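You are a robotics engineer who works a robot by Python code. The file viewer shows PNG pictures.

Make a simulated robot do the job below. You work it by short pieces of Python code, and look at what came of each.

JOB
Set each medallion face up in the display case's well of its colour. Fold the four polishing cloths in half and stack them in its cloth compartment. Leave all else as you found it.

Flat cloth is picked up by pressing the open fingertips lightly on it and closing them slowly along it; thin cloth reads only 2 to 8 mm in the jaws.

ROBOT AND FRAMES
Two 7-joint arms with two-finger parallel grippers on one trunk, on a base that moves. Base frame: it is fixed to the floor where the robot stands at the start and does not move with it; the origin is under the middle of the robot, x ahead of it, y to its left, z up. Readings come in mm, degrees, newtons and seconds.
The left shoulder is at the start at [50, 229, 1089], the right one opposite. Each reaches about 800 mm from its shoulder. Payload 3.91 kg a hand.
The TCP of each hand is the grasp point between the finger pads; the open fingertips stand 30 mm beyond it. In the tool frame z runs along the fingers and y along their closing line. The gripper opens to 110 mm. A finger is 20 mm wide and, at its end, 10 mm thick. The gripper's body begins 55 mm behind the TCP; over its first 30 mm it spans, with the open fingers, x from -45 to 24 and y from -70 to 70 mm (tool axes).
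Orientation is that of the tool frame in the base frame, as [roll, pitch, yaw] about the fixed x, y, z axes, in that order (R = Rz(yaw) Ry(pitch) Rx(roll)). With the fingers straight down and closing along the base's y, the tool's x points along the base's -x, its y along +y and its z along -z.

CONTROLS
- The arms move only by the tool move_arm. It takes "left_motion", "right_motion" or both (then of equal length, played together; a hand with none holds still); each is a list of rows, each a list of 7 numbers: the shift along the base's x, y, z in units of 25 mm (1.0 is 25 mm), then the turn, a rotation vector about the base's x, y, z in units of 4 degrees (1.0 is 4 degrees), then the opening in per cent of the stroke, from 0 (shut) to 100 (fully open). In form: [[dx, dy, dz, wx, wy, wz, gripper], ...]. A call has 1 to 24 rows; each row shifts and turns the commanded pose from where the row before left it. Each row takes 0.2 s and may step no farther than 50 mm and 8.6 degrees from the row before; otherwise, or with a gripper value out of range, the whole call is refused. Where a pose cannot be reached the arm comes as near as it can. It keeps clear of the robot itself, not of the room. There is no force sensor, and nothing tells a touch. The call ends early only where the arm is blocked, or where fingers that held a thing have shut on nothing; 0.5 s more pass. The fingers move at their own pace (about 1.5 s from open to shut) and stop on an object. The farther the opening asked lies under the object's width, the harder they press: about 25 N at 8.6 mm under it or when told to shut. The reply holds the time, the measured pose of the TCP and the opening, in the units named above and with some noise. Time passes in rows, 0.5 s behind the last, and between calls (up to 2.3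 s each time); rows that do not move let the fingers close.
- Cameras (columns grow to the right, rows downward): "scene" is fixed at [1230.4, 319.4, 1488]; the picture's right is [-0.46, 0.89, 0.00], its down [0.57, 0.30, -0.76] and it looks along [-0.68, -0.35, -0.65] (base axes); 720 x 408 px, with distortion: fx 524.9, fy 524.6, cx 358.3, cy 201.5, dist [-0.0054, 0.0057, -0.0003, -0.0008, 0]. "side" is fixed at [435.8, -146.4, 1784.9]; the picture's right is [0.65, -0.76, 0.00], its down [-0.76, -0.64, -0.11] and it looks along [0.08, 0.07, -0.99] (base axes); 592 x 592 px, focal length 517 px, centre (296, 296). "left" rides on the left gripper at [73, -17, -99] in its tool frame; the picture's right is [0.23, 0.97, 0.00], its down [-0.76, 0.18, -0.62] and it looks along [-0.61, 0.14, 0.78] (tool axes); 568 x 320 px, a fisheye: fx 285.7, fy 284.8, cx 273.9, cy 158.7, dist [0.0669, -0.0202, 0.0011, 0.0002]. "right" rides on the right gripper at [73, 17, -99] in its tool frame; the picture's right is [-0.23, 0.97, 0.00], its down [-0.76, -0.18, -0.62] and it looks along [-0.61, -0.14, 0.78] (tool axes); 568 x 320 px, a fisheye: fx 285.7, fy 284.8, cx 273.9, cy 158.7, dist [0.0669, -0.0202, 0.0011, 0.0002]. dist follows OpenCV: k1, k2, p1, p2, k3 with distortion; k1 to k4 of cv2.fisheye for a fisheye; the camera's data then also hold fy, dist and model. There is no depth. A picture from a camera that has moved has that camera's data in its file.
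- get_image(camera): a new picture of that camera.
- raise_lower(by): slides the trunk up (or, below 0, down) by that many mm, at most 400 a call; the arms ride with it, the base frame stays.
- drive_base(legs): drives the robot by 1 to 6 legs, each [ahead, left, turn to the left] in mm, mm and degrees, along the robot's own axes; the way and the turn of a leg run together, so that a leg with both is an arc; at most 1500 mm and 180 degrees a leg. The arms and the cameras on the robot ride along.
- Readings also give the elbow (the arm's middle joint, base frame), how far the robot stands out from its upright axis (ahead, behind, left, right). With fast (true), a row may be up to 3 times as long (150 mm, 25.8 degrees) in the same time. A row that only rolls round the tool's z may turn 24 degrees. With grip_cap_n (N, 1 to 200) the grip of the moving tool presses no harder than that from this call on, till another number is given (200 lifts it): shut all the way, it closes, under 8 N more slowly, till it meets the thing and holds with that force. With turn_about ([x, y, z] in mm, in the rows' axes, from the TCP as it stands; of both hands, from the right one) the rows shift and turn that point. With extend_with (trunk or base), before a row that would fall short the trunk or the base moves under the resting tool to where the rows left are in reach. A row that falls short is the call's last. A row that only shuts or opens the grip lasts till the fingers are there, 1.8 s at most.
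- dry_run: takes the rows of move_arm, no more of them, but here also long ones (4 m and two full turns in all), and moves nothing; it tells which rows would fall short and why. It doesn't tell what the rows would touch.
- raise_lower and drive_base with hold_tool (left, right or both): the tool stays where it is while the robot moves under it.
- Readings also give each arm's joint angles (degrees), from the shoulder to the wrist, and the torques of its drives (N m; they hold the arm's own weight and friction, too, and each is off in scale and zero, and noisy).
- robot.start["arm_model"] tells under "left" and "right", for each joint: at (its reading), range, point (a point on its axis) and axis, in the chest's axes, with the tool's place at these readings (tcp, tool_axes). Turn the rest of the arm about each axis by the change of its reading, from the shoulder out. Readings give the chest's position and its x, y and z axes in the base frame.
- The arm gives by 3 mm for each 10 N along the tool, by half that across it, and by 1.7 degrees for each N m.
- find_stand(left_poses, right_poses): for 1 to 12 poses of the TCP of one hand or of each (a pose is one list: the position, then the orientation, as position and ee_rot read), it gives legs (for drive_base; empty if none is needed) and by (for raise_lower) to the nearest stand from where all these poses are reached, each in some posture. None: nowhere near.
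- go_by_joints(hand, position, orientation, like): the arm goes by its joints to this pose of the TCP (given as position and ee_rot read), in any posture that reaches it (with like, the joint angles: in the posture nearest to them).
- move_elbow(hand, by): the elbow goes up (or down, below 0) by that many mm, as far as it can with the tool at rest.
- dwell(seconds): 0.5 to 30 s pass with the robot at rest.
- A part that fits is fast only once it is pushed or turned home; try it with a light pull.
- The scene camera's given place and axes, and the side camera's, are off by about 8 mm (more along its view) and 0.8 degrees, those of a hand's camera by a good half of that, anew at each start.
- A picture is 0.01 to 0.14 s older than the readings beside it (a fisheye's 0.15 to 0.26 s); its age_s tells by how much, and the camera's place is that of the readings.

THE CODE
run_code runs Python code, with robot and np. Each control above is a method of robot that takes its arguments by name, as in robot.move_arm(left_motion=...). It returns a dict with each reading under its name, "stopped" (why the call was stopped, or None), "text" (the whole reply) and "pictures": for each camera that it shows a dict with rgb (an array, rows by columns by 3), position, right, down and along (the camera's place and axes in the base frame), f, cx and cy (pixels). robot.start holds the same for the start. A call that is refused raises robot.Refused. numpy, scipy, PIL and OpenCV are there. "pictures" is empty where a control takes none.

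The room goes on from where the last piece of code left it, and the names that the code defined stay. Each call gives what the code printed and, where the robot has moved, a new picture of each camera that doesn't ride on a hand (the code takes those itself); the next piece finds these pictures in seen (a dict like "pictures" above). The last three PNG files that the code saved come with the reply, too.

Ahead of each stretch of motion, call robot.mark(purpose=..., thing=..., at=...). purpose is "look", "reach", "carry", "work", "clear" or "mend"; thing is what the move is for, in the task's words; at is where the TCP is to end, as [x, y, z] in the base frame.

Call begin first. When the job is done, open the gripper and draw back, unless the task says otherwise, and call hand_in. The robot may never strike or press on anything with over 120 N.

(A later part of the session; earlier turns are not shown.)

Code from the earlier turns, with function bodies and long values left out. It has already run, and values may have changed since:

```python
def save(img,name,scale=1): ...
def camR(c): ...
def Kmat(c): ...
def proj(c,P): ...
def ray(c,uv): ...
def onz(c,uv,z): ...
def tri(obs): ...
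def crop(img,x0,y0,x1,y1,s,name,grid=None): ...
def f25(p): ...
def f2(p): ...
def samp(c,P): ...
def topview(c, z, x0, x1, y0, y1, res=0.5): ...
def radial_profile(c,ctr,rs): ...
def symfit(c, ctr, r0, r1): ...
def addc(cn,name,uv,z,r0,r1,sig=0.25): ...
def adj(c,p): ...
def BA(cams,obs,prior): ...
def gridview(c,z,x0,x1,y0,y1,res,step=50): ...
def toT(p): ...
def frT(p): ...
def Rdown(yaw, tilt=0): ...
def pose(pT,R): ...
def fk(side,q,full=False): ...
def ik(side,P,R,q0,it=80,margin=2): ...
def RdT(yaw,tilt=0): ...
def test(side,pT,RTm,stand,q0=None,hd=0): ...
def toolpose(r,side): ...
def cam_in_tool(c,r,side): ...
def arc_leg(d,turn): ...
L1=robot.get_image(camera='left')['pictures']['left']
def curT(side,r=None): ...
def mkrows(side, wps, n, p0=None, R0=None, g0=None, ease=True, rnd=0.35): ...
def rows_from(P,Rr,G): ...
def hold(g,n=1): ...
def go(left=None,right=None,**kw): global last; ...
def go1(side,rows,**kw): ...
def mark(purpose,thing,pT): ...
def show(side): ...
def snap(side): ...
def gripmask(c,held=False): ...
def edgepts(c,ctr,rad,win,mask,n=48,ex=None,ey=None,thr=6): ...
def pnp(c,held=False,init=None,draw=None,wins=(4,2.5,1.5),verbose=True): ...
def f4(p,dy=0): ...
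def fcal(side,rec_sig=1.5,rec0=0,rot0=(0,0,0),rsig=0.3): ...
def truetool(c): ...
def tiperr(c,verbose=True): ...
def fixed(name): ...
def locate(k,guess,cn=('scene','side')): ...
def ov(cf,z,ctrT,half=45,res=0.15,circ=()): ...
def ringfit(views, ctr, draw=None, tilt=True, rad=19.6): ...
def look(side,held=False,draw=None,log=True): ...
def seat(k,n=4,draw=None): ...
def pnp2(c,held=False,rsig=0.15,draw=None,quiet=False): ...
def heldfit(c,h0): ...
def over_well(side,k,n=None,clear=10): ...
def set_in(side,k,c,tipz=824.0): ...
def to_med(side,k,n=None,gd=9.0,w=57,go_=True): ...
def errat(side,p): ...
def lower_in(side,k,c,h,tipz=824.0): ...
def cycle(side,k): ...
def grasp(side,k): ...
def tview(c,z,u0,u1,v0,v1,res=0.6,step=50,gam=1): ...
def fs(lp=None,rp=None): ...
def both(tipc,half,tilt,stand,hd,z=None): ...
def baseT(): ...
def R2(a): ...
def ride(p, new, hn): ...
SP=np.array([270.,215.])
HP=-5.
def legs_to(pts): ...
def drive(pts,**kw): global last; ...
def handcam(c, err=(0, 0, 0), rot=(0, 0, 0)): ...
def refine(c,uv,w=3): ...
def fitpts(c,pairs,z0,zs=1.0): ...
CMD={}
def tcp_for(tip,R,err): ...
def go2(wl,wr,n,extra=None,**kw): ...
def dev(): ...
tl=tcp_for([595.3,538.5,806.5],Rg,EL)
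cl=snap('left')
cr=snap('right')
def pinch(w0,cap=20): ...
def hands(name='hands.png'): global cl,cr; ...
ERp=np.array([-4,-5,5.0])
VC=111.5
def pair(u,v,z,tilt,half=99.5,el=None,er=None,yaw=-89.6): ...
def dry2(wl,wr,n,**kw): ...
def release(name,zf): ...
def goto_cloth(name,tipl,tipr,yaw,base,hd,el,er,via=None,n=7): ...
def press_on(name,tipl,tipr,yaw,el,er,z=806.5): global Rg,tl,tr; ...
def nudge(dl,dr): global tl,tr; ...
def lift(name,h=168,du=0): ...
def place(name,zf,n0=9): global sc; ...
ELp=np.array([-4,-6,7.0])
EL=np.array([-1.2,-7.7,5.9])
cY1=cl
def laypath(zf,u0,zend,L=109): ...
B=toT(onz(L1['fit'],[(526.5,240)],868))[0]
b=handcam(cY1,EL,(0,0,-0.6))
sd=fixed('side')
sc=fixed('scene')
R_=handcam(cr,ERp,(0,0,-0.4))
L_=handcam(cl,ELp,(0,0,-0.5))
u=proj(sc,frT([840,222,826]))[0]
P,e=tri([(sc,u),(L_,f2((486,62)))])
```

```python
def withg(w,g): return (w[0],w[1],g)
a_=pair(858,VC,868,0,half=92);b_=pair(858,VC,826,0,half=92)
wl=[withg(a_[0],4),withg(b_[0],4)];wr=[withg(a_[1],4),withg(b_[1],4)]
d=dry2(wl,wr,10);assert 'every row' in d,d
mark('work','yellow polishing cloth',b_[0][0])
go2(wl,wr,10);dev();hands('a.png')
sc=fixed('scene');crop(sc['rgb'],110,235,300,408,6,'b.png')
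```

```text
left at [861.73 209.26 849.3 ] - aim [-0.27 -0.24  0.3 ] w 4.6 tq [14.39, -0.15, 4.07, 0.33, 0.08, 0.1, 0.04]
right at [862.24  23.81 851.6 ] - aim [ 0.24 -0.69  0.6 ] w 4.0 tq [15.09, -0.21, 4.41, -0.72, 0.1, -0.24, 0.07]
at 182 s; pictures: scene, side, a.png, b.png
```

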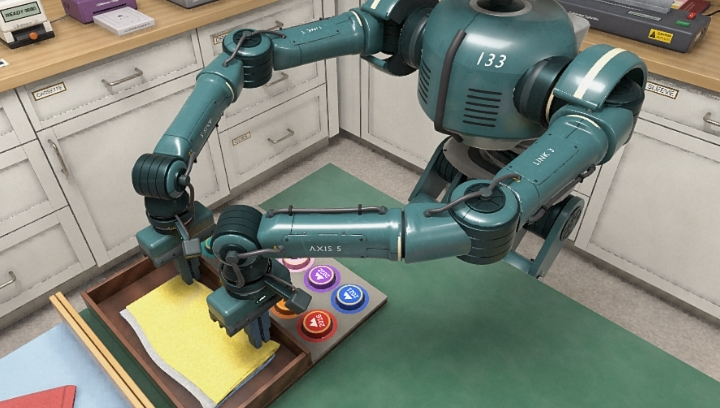

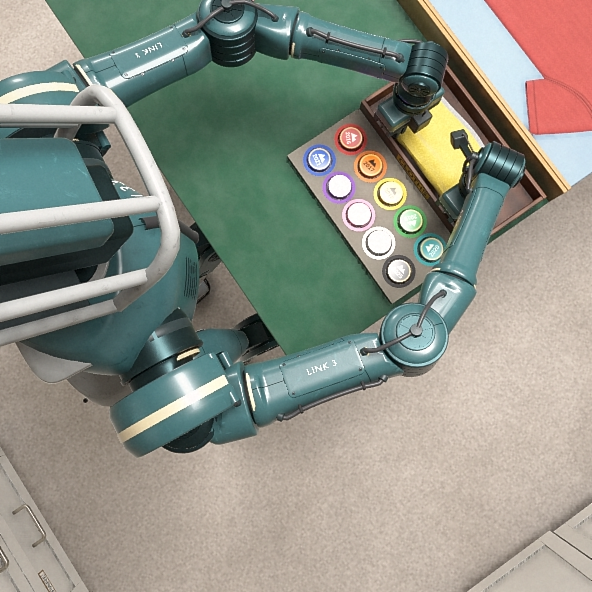

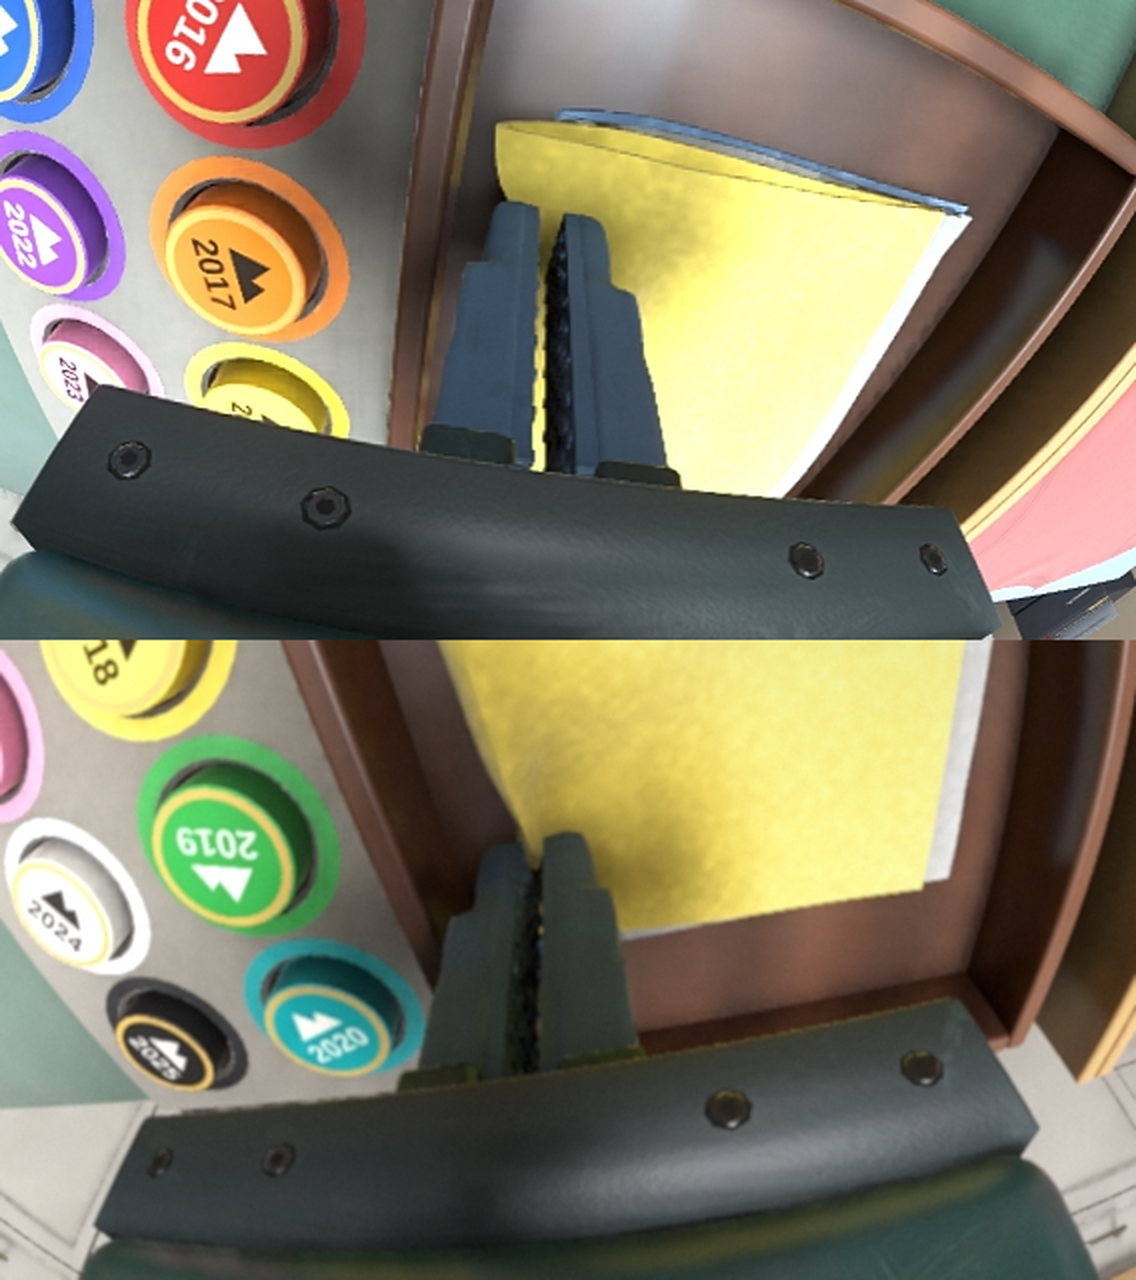

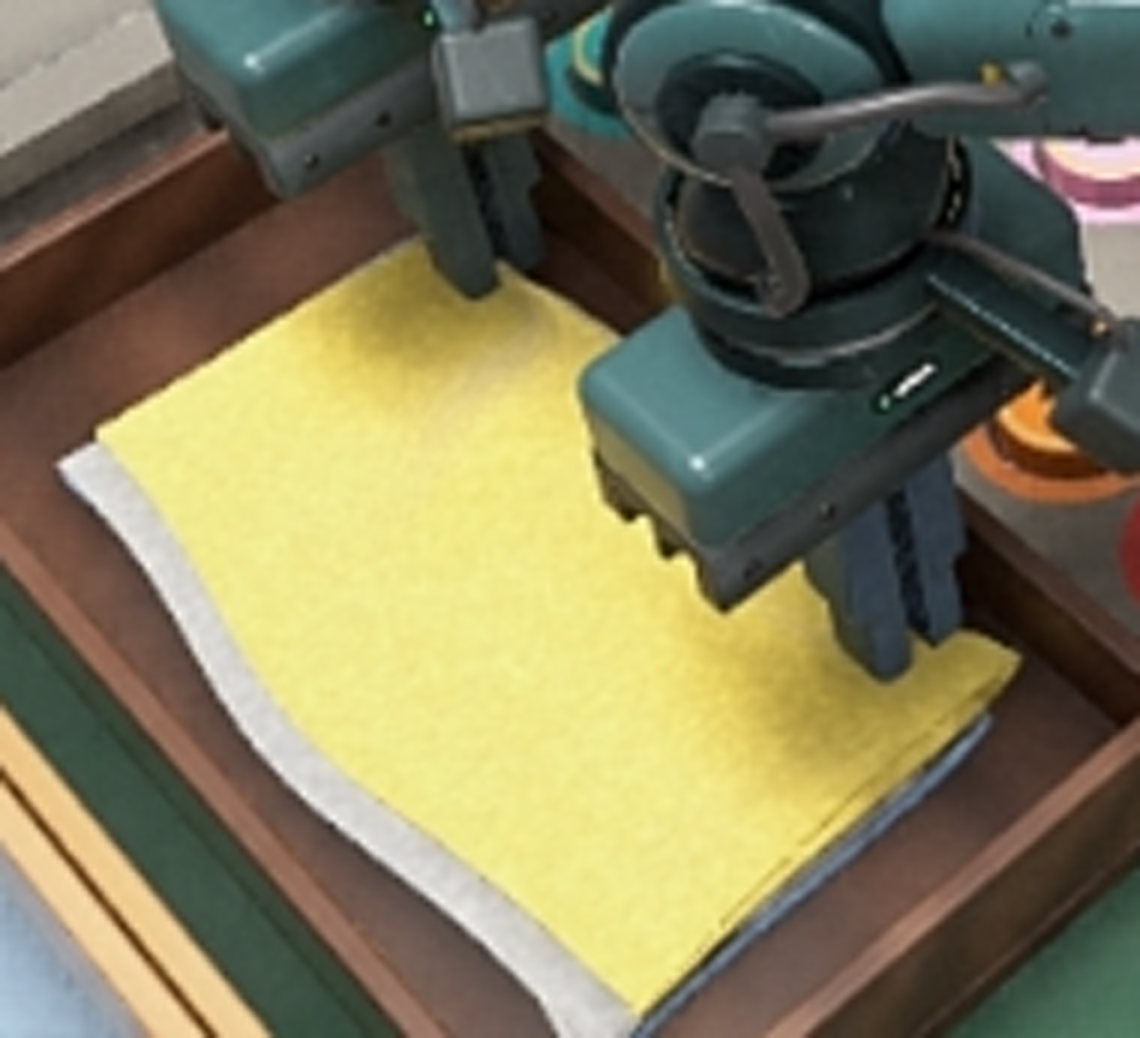

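```python
def goto_cloth2(name,tipl,tipr,yaw,base,hd,el,er,n=9):
    Rg=RdT(yaw);tl=tcp_for(list(tipl)+[890],Rg,el);tr=tcp_for(list(tipr)+[890],Rg,er)
    pl,dy=ride(tl,np.array(base),hd);pr,_=ride(tr,np.array(base),hd);R=RdT(yaw+dy)
    wl=[(CMD['left'][0]+[0,0,55],None,4),(pl,R,48/1.1)];wr=[(CMD['right'][0]+[0,0,55],None,4),(pr,R,48/1.1)]
    d=dry2(wl,wr,n);print(d,pl,pr);assert 'every row' in d
    mark('reach',name,tl)
    go2(wl,wr,n);drive([(base,hd)]);CMD.clear();show('left');show('right')
goto_cloth2('pink polishing cloth',(874,796),(862,606),-93,(270,580),6,np.array([-2.2,-6.8,7.3]),np.array([-3.5,-5.8,4.5]))
hands()
sd=fixed('side');sc=fixed('scene')
save(np.vstack([tview(sc,826,820,1000,-90,320,0.4,step=50),tview(sd,826,820,1000,-90,320,0.4,step=50)]),'c.png')
crop(sc['rgb'],110,235,300,408,6,'b.png')
```

```text
every row is in reach [906.78 311.1  912.7 ] [859.3  125.78 915.5 ]
legs [[3.5, 370.8, 11.2]] stopped: None base (array([268.43, 586.02]), np.float64(6.405422270332695)) t 187.8
left T [872.43 812.62 912.2 ] rot [ -0.24  -0.23 -92.38] w 48.2 q [89.8, 14.7, -85.2, 44.3, 86.7, -93.1, -69.4] tq [16.35, 0.36, 3.92, 0.26, 0.08, 0.01, -0.01]
right T [863.74 621.75 914.7 ] rot [ -0.24   0.08 -92.48] w 47.9 q [96.7, 0.9, -102.5, 43.5, -76.3, 86.7, -39.7] tq [15.81, 0.39, 4.15, -1.36, 0.09, -0.15, 0.01]
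at 188 s; pictures: scene, side, hands.png, c.png, b.png
```

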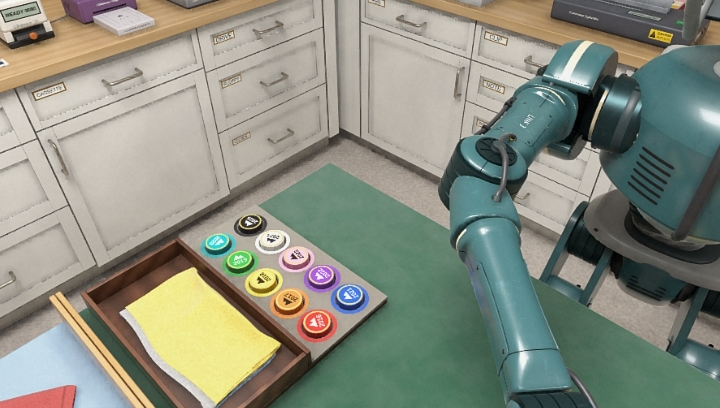

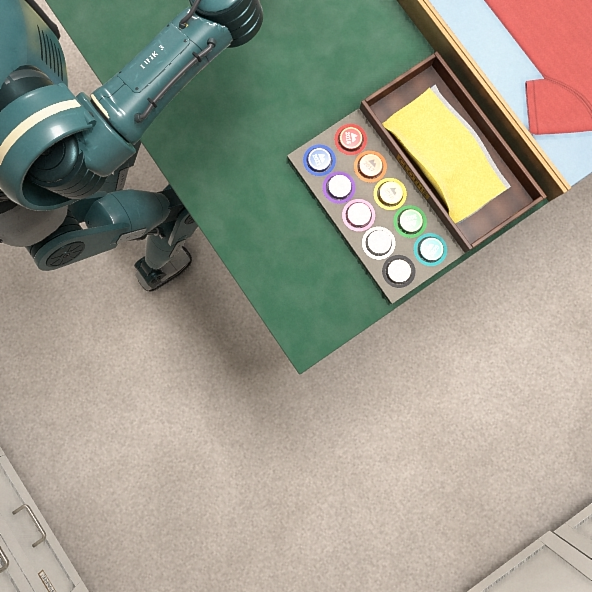

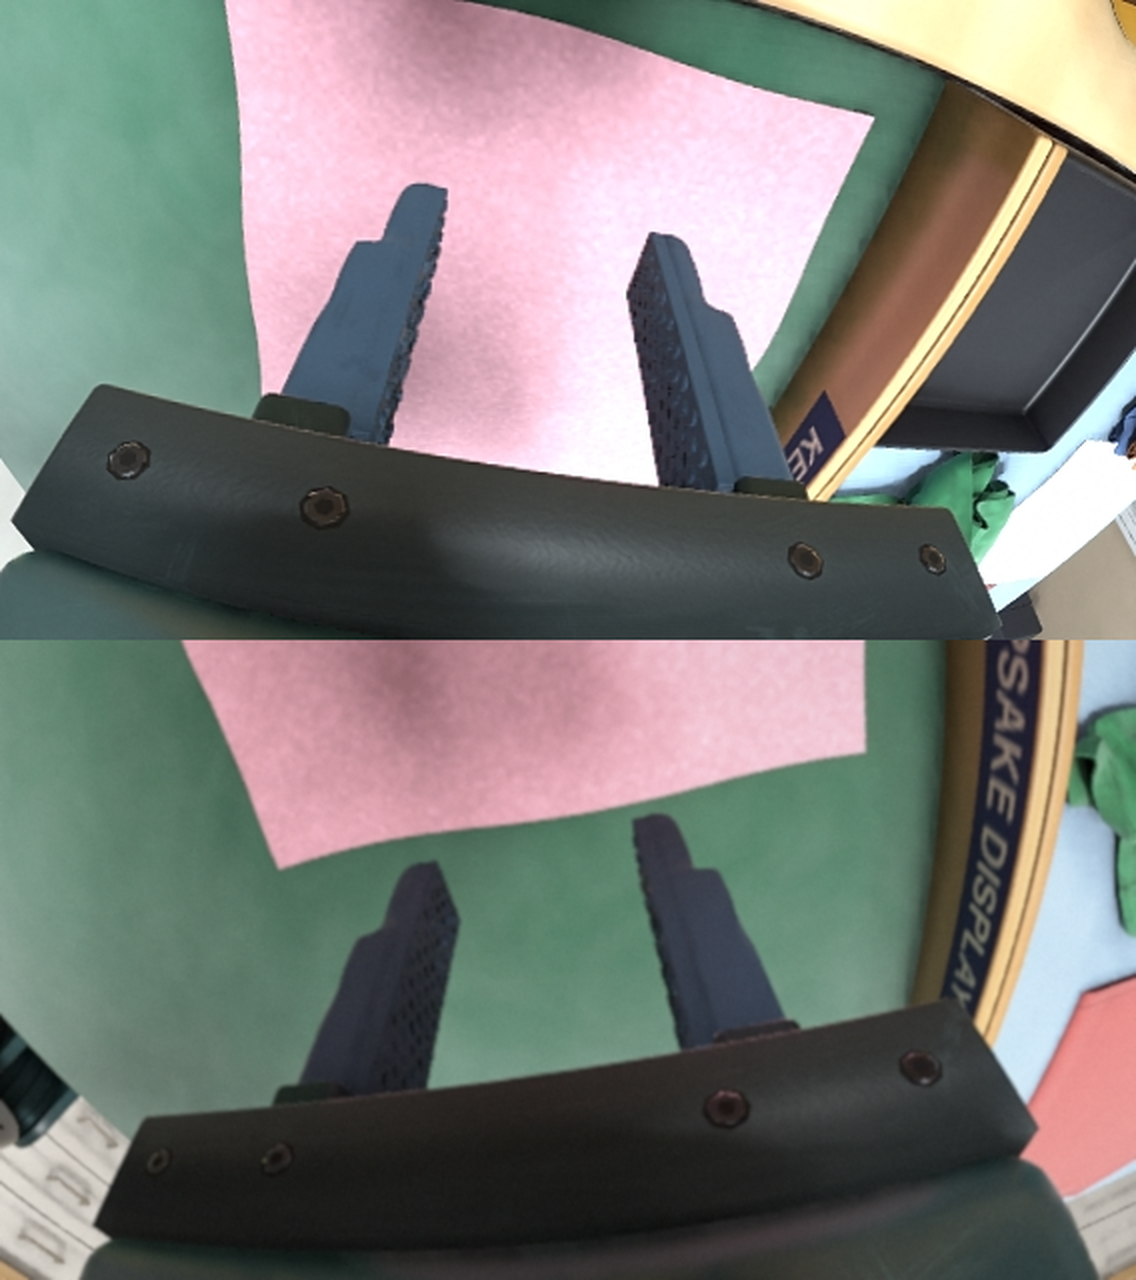

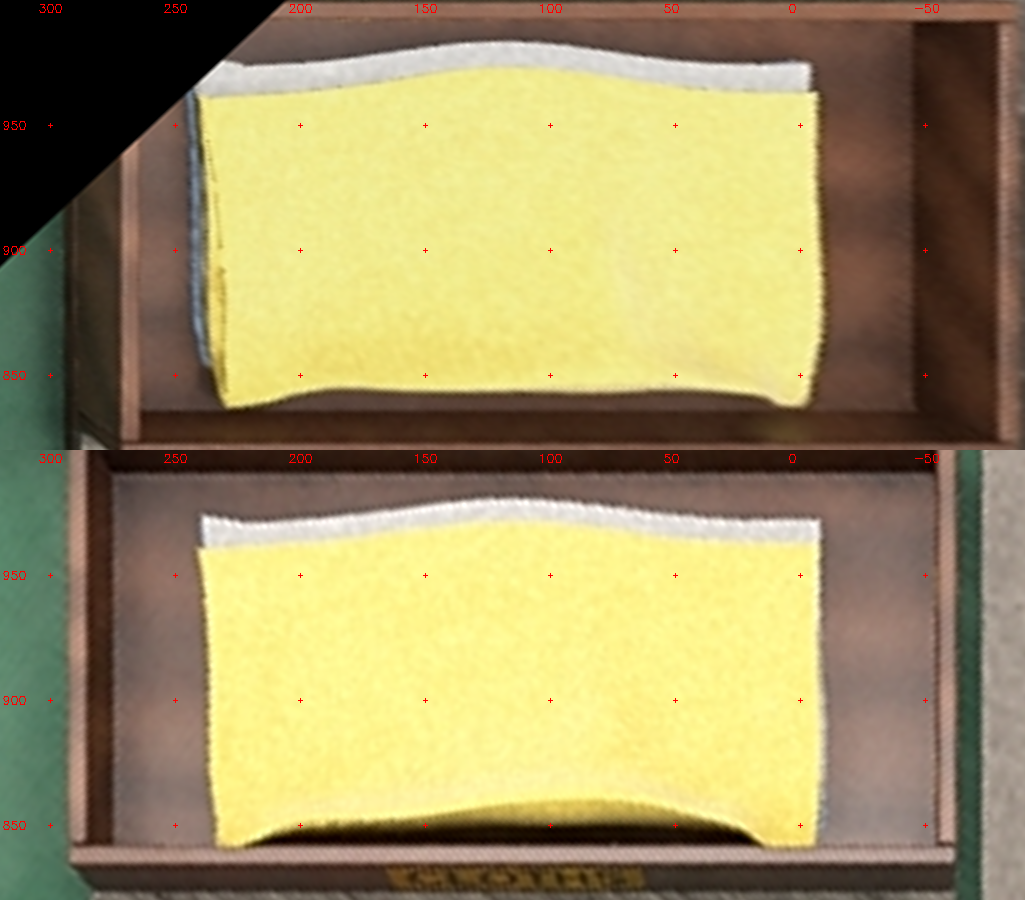

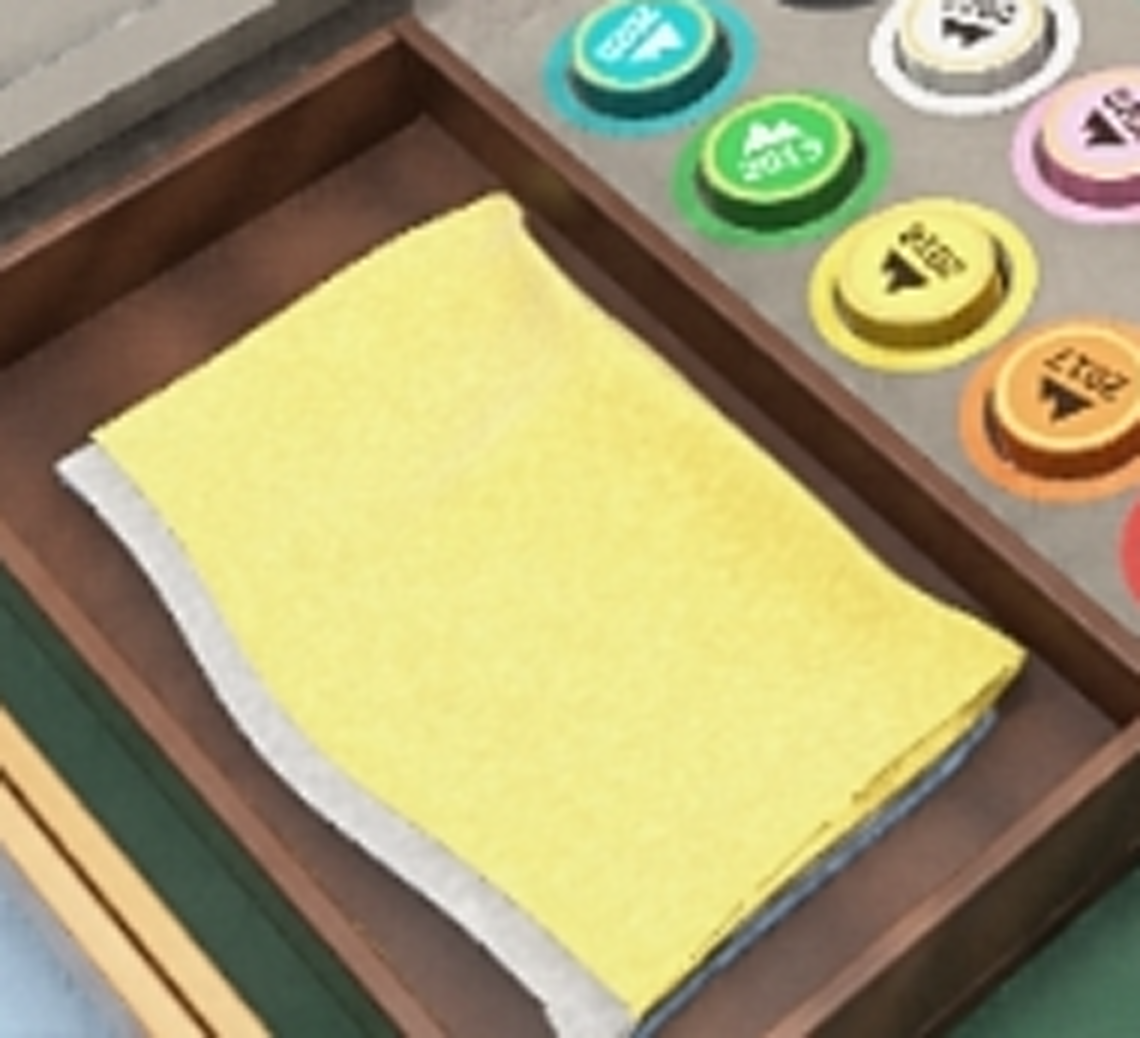

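```python
EL=np.array([-2.2,-7.0,7.6]);ER=np.array([-3.5,-5.8,4.3])
fl=handcam(cl,EL,(0,0,-0.7));fr=handcam(cr,ER,(0,0,-0.45))
print(toT(onz(fl,[f2((875,117))],807.3)),toT(onz(fr,[f2((280,229)),f2((866,113))],807.3)))
save(np.hstack([tview(fl,807.3,700,1040,580,900,0.5),tview(fr,807.3,700,1040,500,820,0.5)]),'a.png')
```

```text
[[995.11 839.93 807.3 ]] [[735.2  605.58 807.3 ]
 [985.03 592.39 807.3 ]]
at 188 s; pictures: a.png
```

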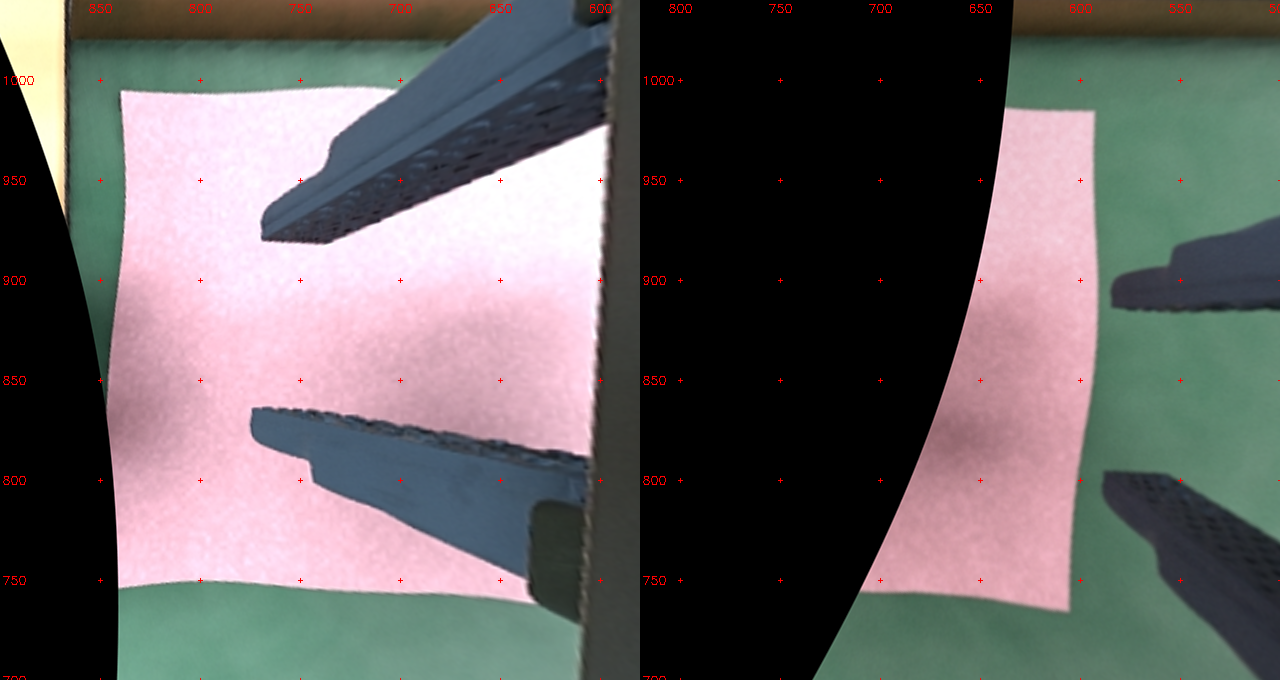

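```python
press_on('pink polishing cloth',(871.7,803),(860.7,615),-92.8,EL,ER)
hands()
```

```text
left at [873.55 809.3  829.  ] - aim [-0.35 -0.7   0.1 ] w 48.2 tq [15.93, 1.16, 3.6, 0.76, 0.06, -0.05, -0.02]
right at [864.24 620.32 833.8 ] - aim [ 0.04 -0.48  1.6 ] w 47.9 tq [14.69, -0.49, 3.55, -0.89, 0.07, -0.13, 0.05]
at 190 s; pictures: scene, side, hands.png
```

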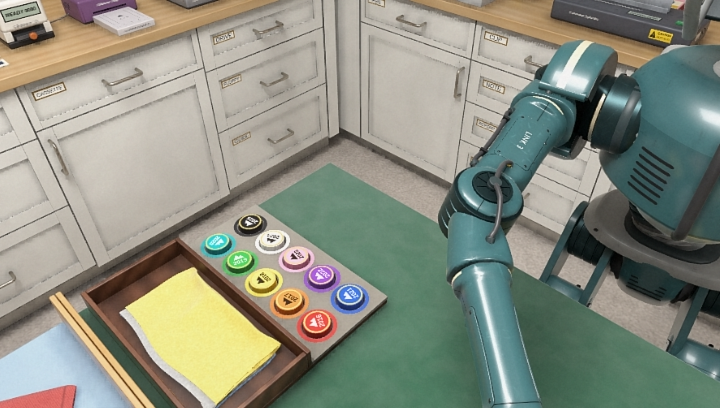

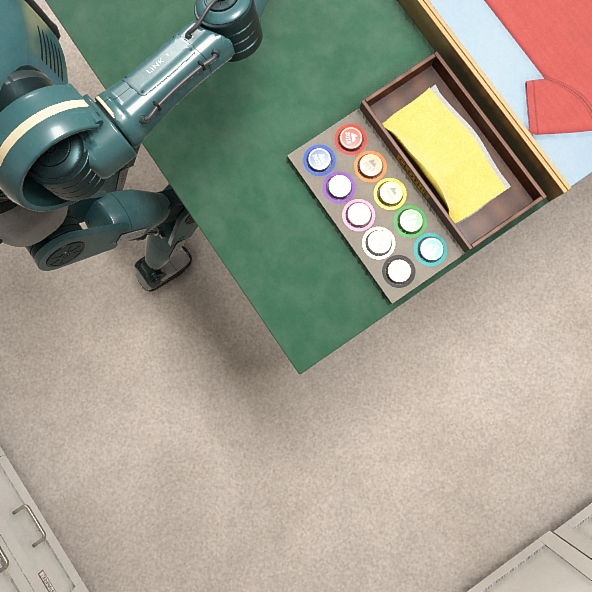

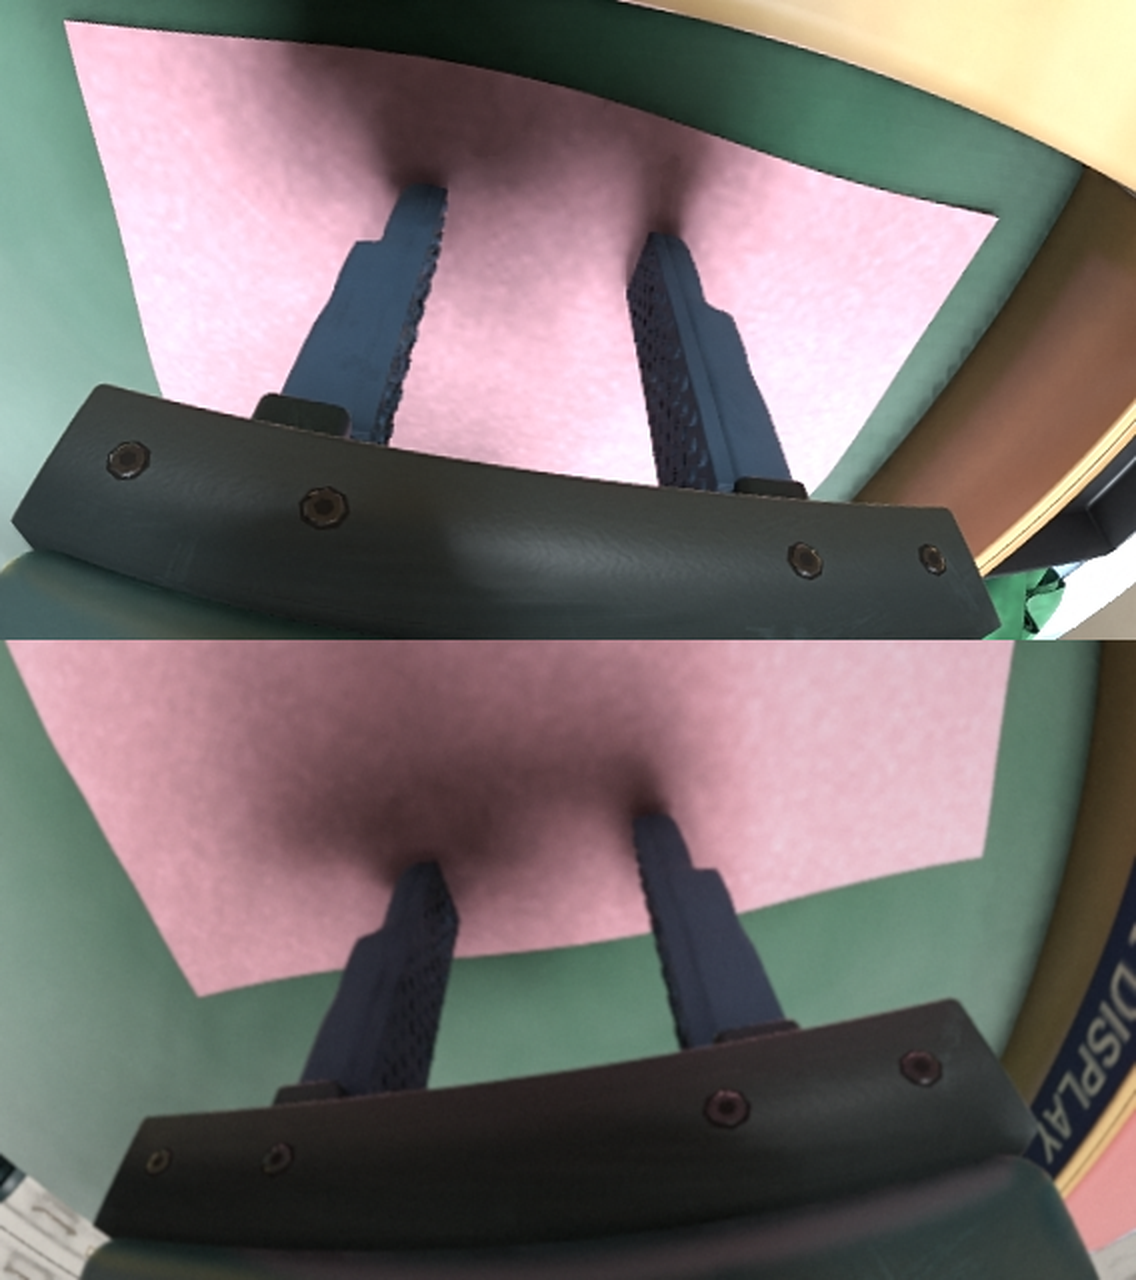

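```python
nudge(-1.6,0)
dz=curT('left')[0][2]-CMD['left'][0][2]
if dz>0.7:
    mark('work','pink polishing cloth',tl);pinch(48);hands('b.png')
```

```text
left at [873.55 809.3  828.8 ] - aim [-0.35 -0.7   1.5 ] w 48.2 tq [14.22, 0.29, 3.8, -0.04, -0.08, 0.11, -0.06]
right at [864.14 620.3  833.8 ] - aim [-0.06 -0.5   1.6 ] w 47.9 tq [14.22, -0.21, 3.4, -1.26, 0.08, -0.14, 0.03]
took 4.599999999999994
left at [873.47 809.59 828.8 ] - aim [-0.43 -0.41  1.5 ] w 2.3 tq [14.5, 0.24, 3.27, 0.49, -0.01, -0.06, -0.03]
right at [863.89 619.71 833.8 ] - aim [-0.31 -1.09  1.6 ] w 2.6 tq [14.37, -0.12, 3.79, -0.81, 0.14, -0.04, 0.06]
at 195 s; pictures: scene, side, b.png
```

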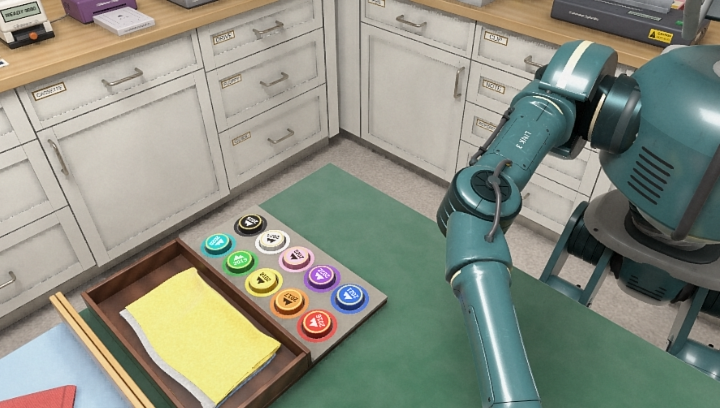

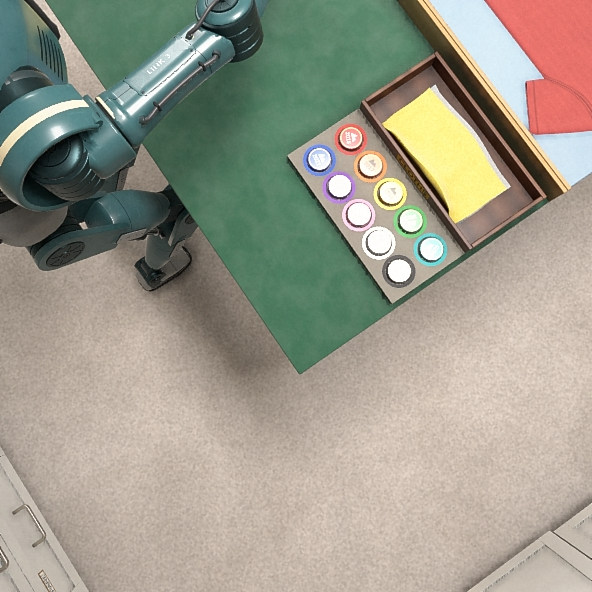

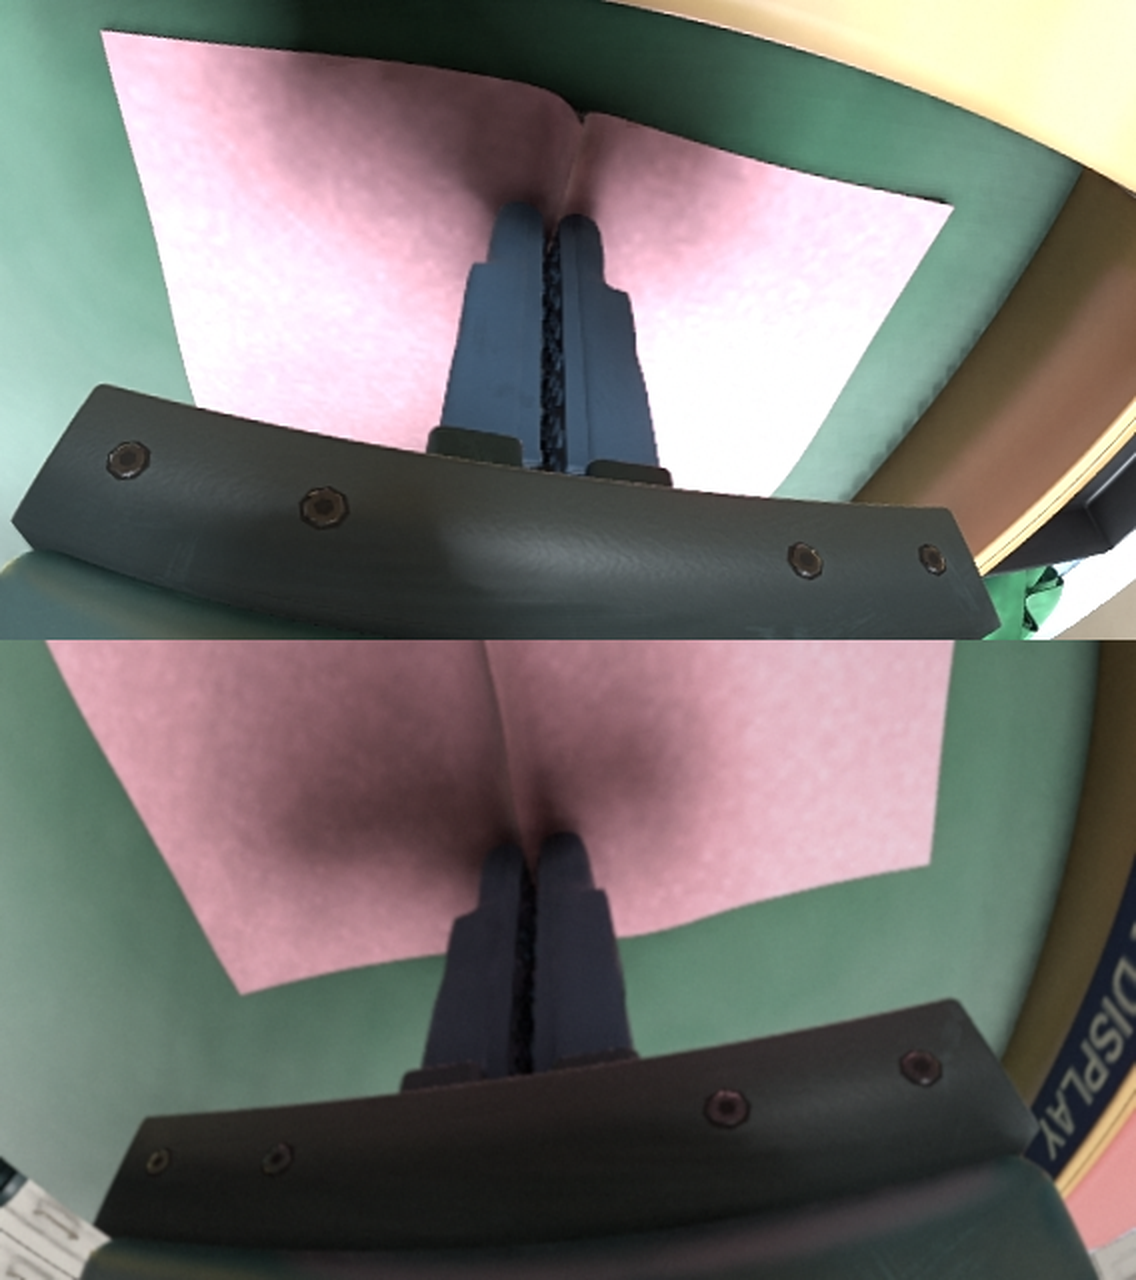

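```python
lift('pink polishing cloth',h=170)
_pair=pair
def pair(u,v,z,tilt,half=93.7,**k): return _pair(u,v-9,z,tilt,half=half,**k)
mark('carry','pink polishing cloth',pair(979,VC,968,28)[0][0])
drive([(SP,HP)]);CMD.clear();dev()
b_=pair(979,VC,968,28);d=dry2([b_[0]],[b_[1]],12);assert 'every row' in d,d
go2([b_[0]],[b_[1]],12);dev();hands()
```

```text
left at [873.88 809.6  997.6 ] - aim [-0.02 -0.4   0.3 ] w 2.3 tq [16.43, -0.01, 3.98, -0.09, 0.03, -0.11, -0.01]
right at [ 863.15  620.13 1001.9 ] - aim [-1.05 -0.67 -0.3 ] w 2.6 tq [15.36, 0.1, 3.76, -1.51, 0.06, -0.1, 0.03]
legs [[-3.0, -370.9, -11.4]] stopped: None base (array([270.35, 218.99]), np.float64(-4.859784312753895)) t 201.1
left at [907.72 320.36 997.3 ] - aim None w 2.3 tq [16.1, 0.98, 3.96, 0.45, 0.07, -0.04, -0.02]
right at [ 861.33  136.89 1002.6 ] - aim None w 2.6 tq [15.32, 0.51, 3.8, -1.38, 0.11, -0.06, 0.08]
left at [968.78 203.02 987.8 ] - aim [-0.13  0.82  0.31] w 2.3 tq [16.9, 1.63, 3.31, 0.51, -0.17, 0.4, 0.0]
right at [968.94  13.53 989.2 ] - aim [ 0.03 -0.27 -0.29] w 2.6 tq [16.78, 0.07, 4.45, -1.2, -0.04, -0.58, 0.1]
at 205 s; pictures: scene, side, a.png, hands.png
```

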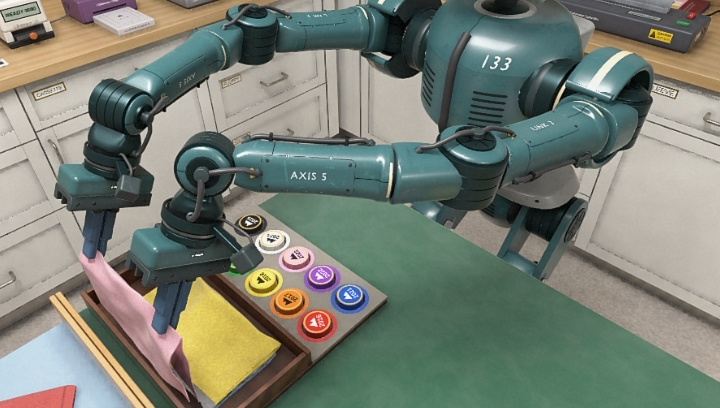

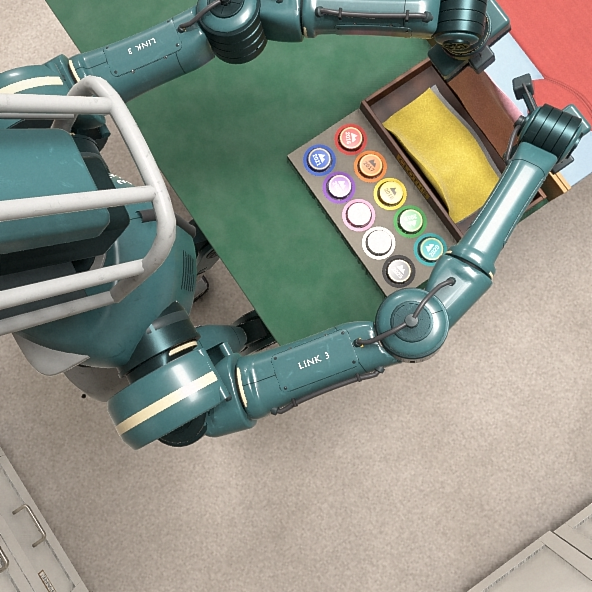

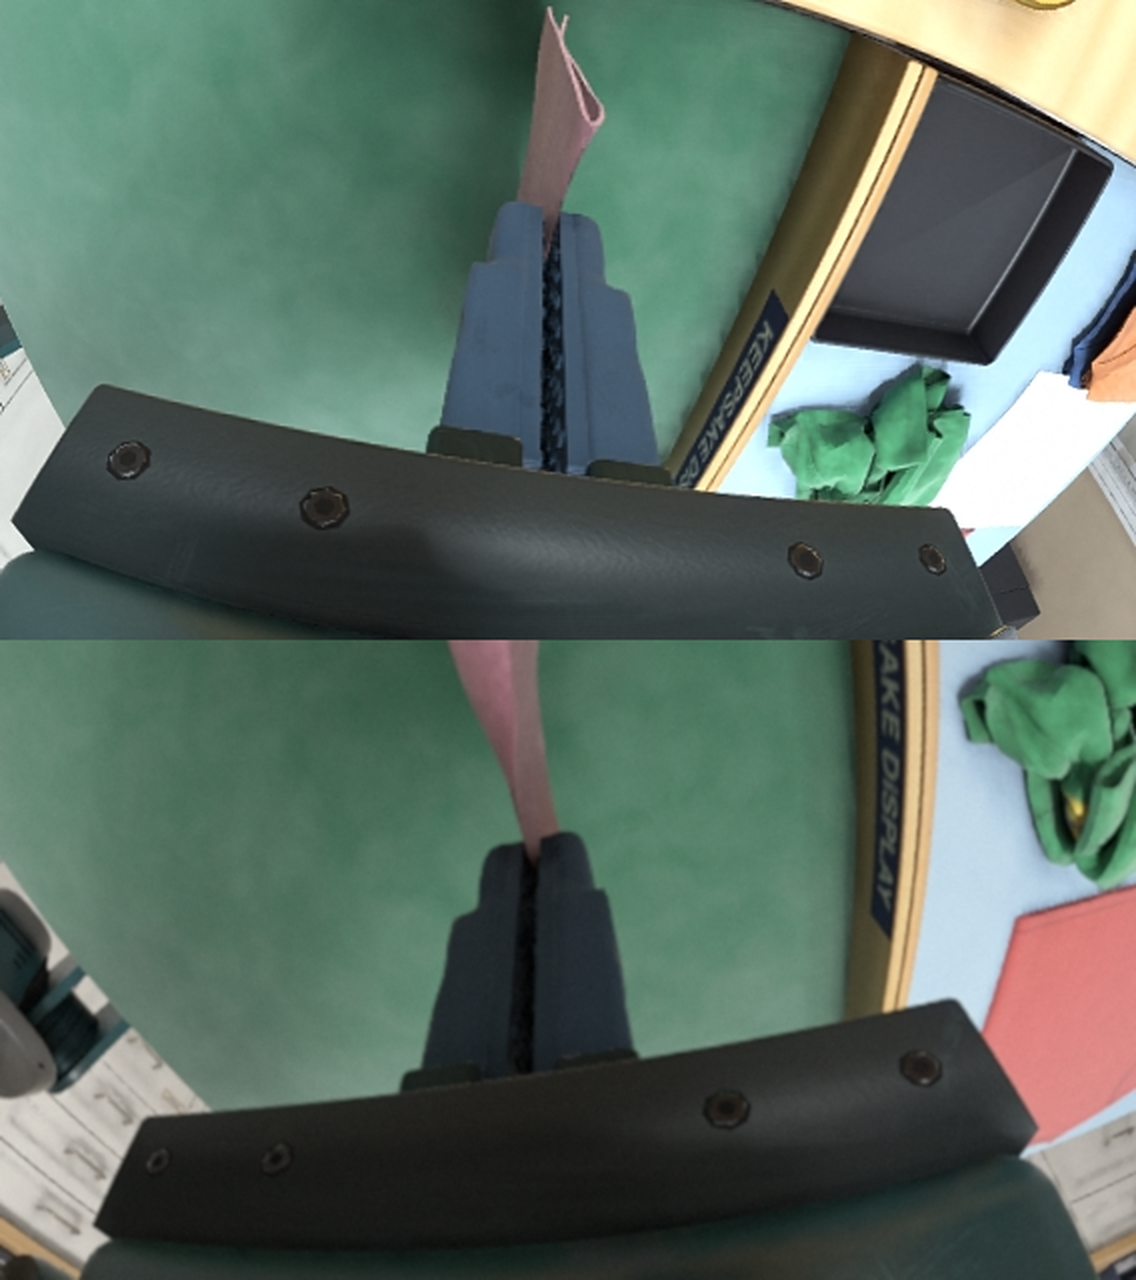

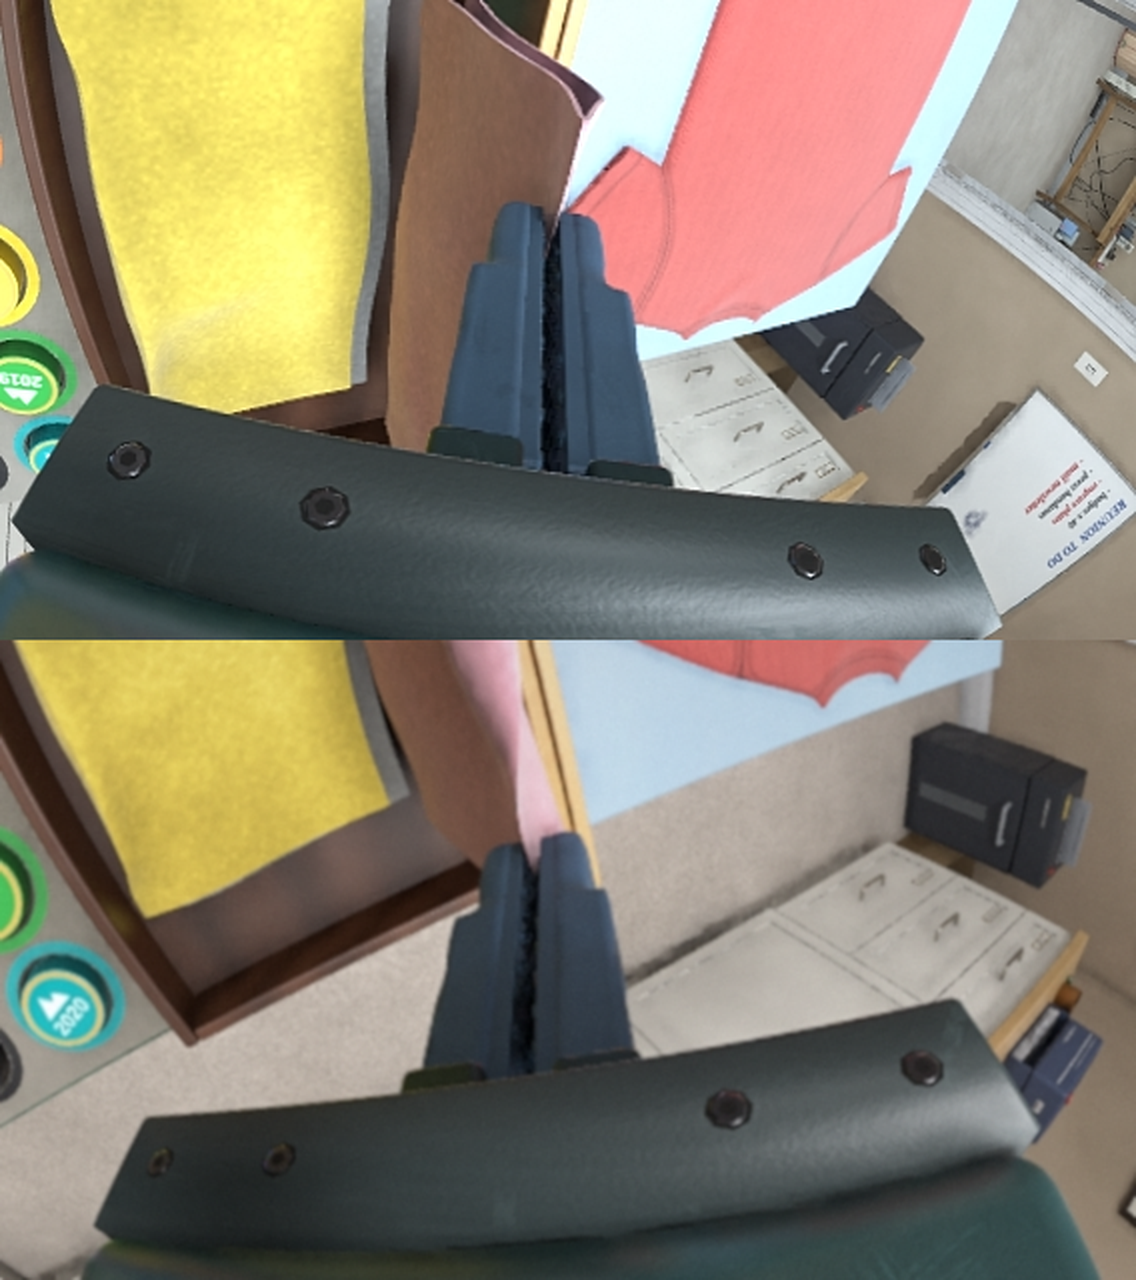

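```python
zf,u0,L_=823,978,109
pts=[(u0-2,zf+L_+20,28),(u0-3,zf+L_+2,28),(u0-22,zf+L_-9,28),(u0-44,zf+80,27),(u0-67,zf+56,26),(u0-88,zf+33,25),(u0-104,841,24)]
W_=[pair(u,VC,z,t) for u,z,t in pts];wl=[w[0] for w in W_];wr=[w[1] for w in W_]
d=dry2(wl,wr,18,rnd=0.5);assert 'every row' in d,d
mark('carry','pink polishing cloth',wl[-1][0])
go2(wl,wr,18,rnd=0.5);dev();hands()
sc=fixed('scene');crop(sc['rgb'],40,150,400,408,3.5,'b.png')
```

```text
left at [865.63 202.97 861.7 ] - aim [-0.17  0.77  0.29] w 2.3 tq [14.51, 0.41, 5.47, -0.25, -0.14, 0.12, -0.01]
right at [865.09  13.39 863.2 ] - aim [-0.71 -0.41 -0.21] w 2.3 tq [14.02, -1.14, 6.25, -1.53, -0.06, -0.37, 0.0]
at 209 s; pictures: scene, side, hands.png, b.png
```

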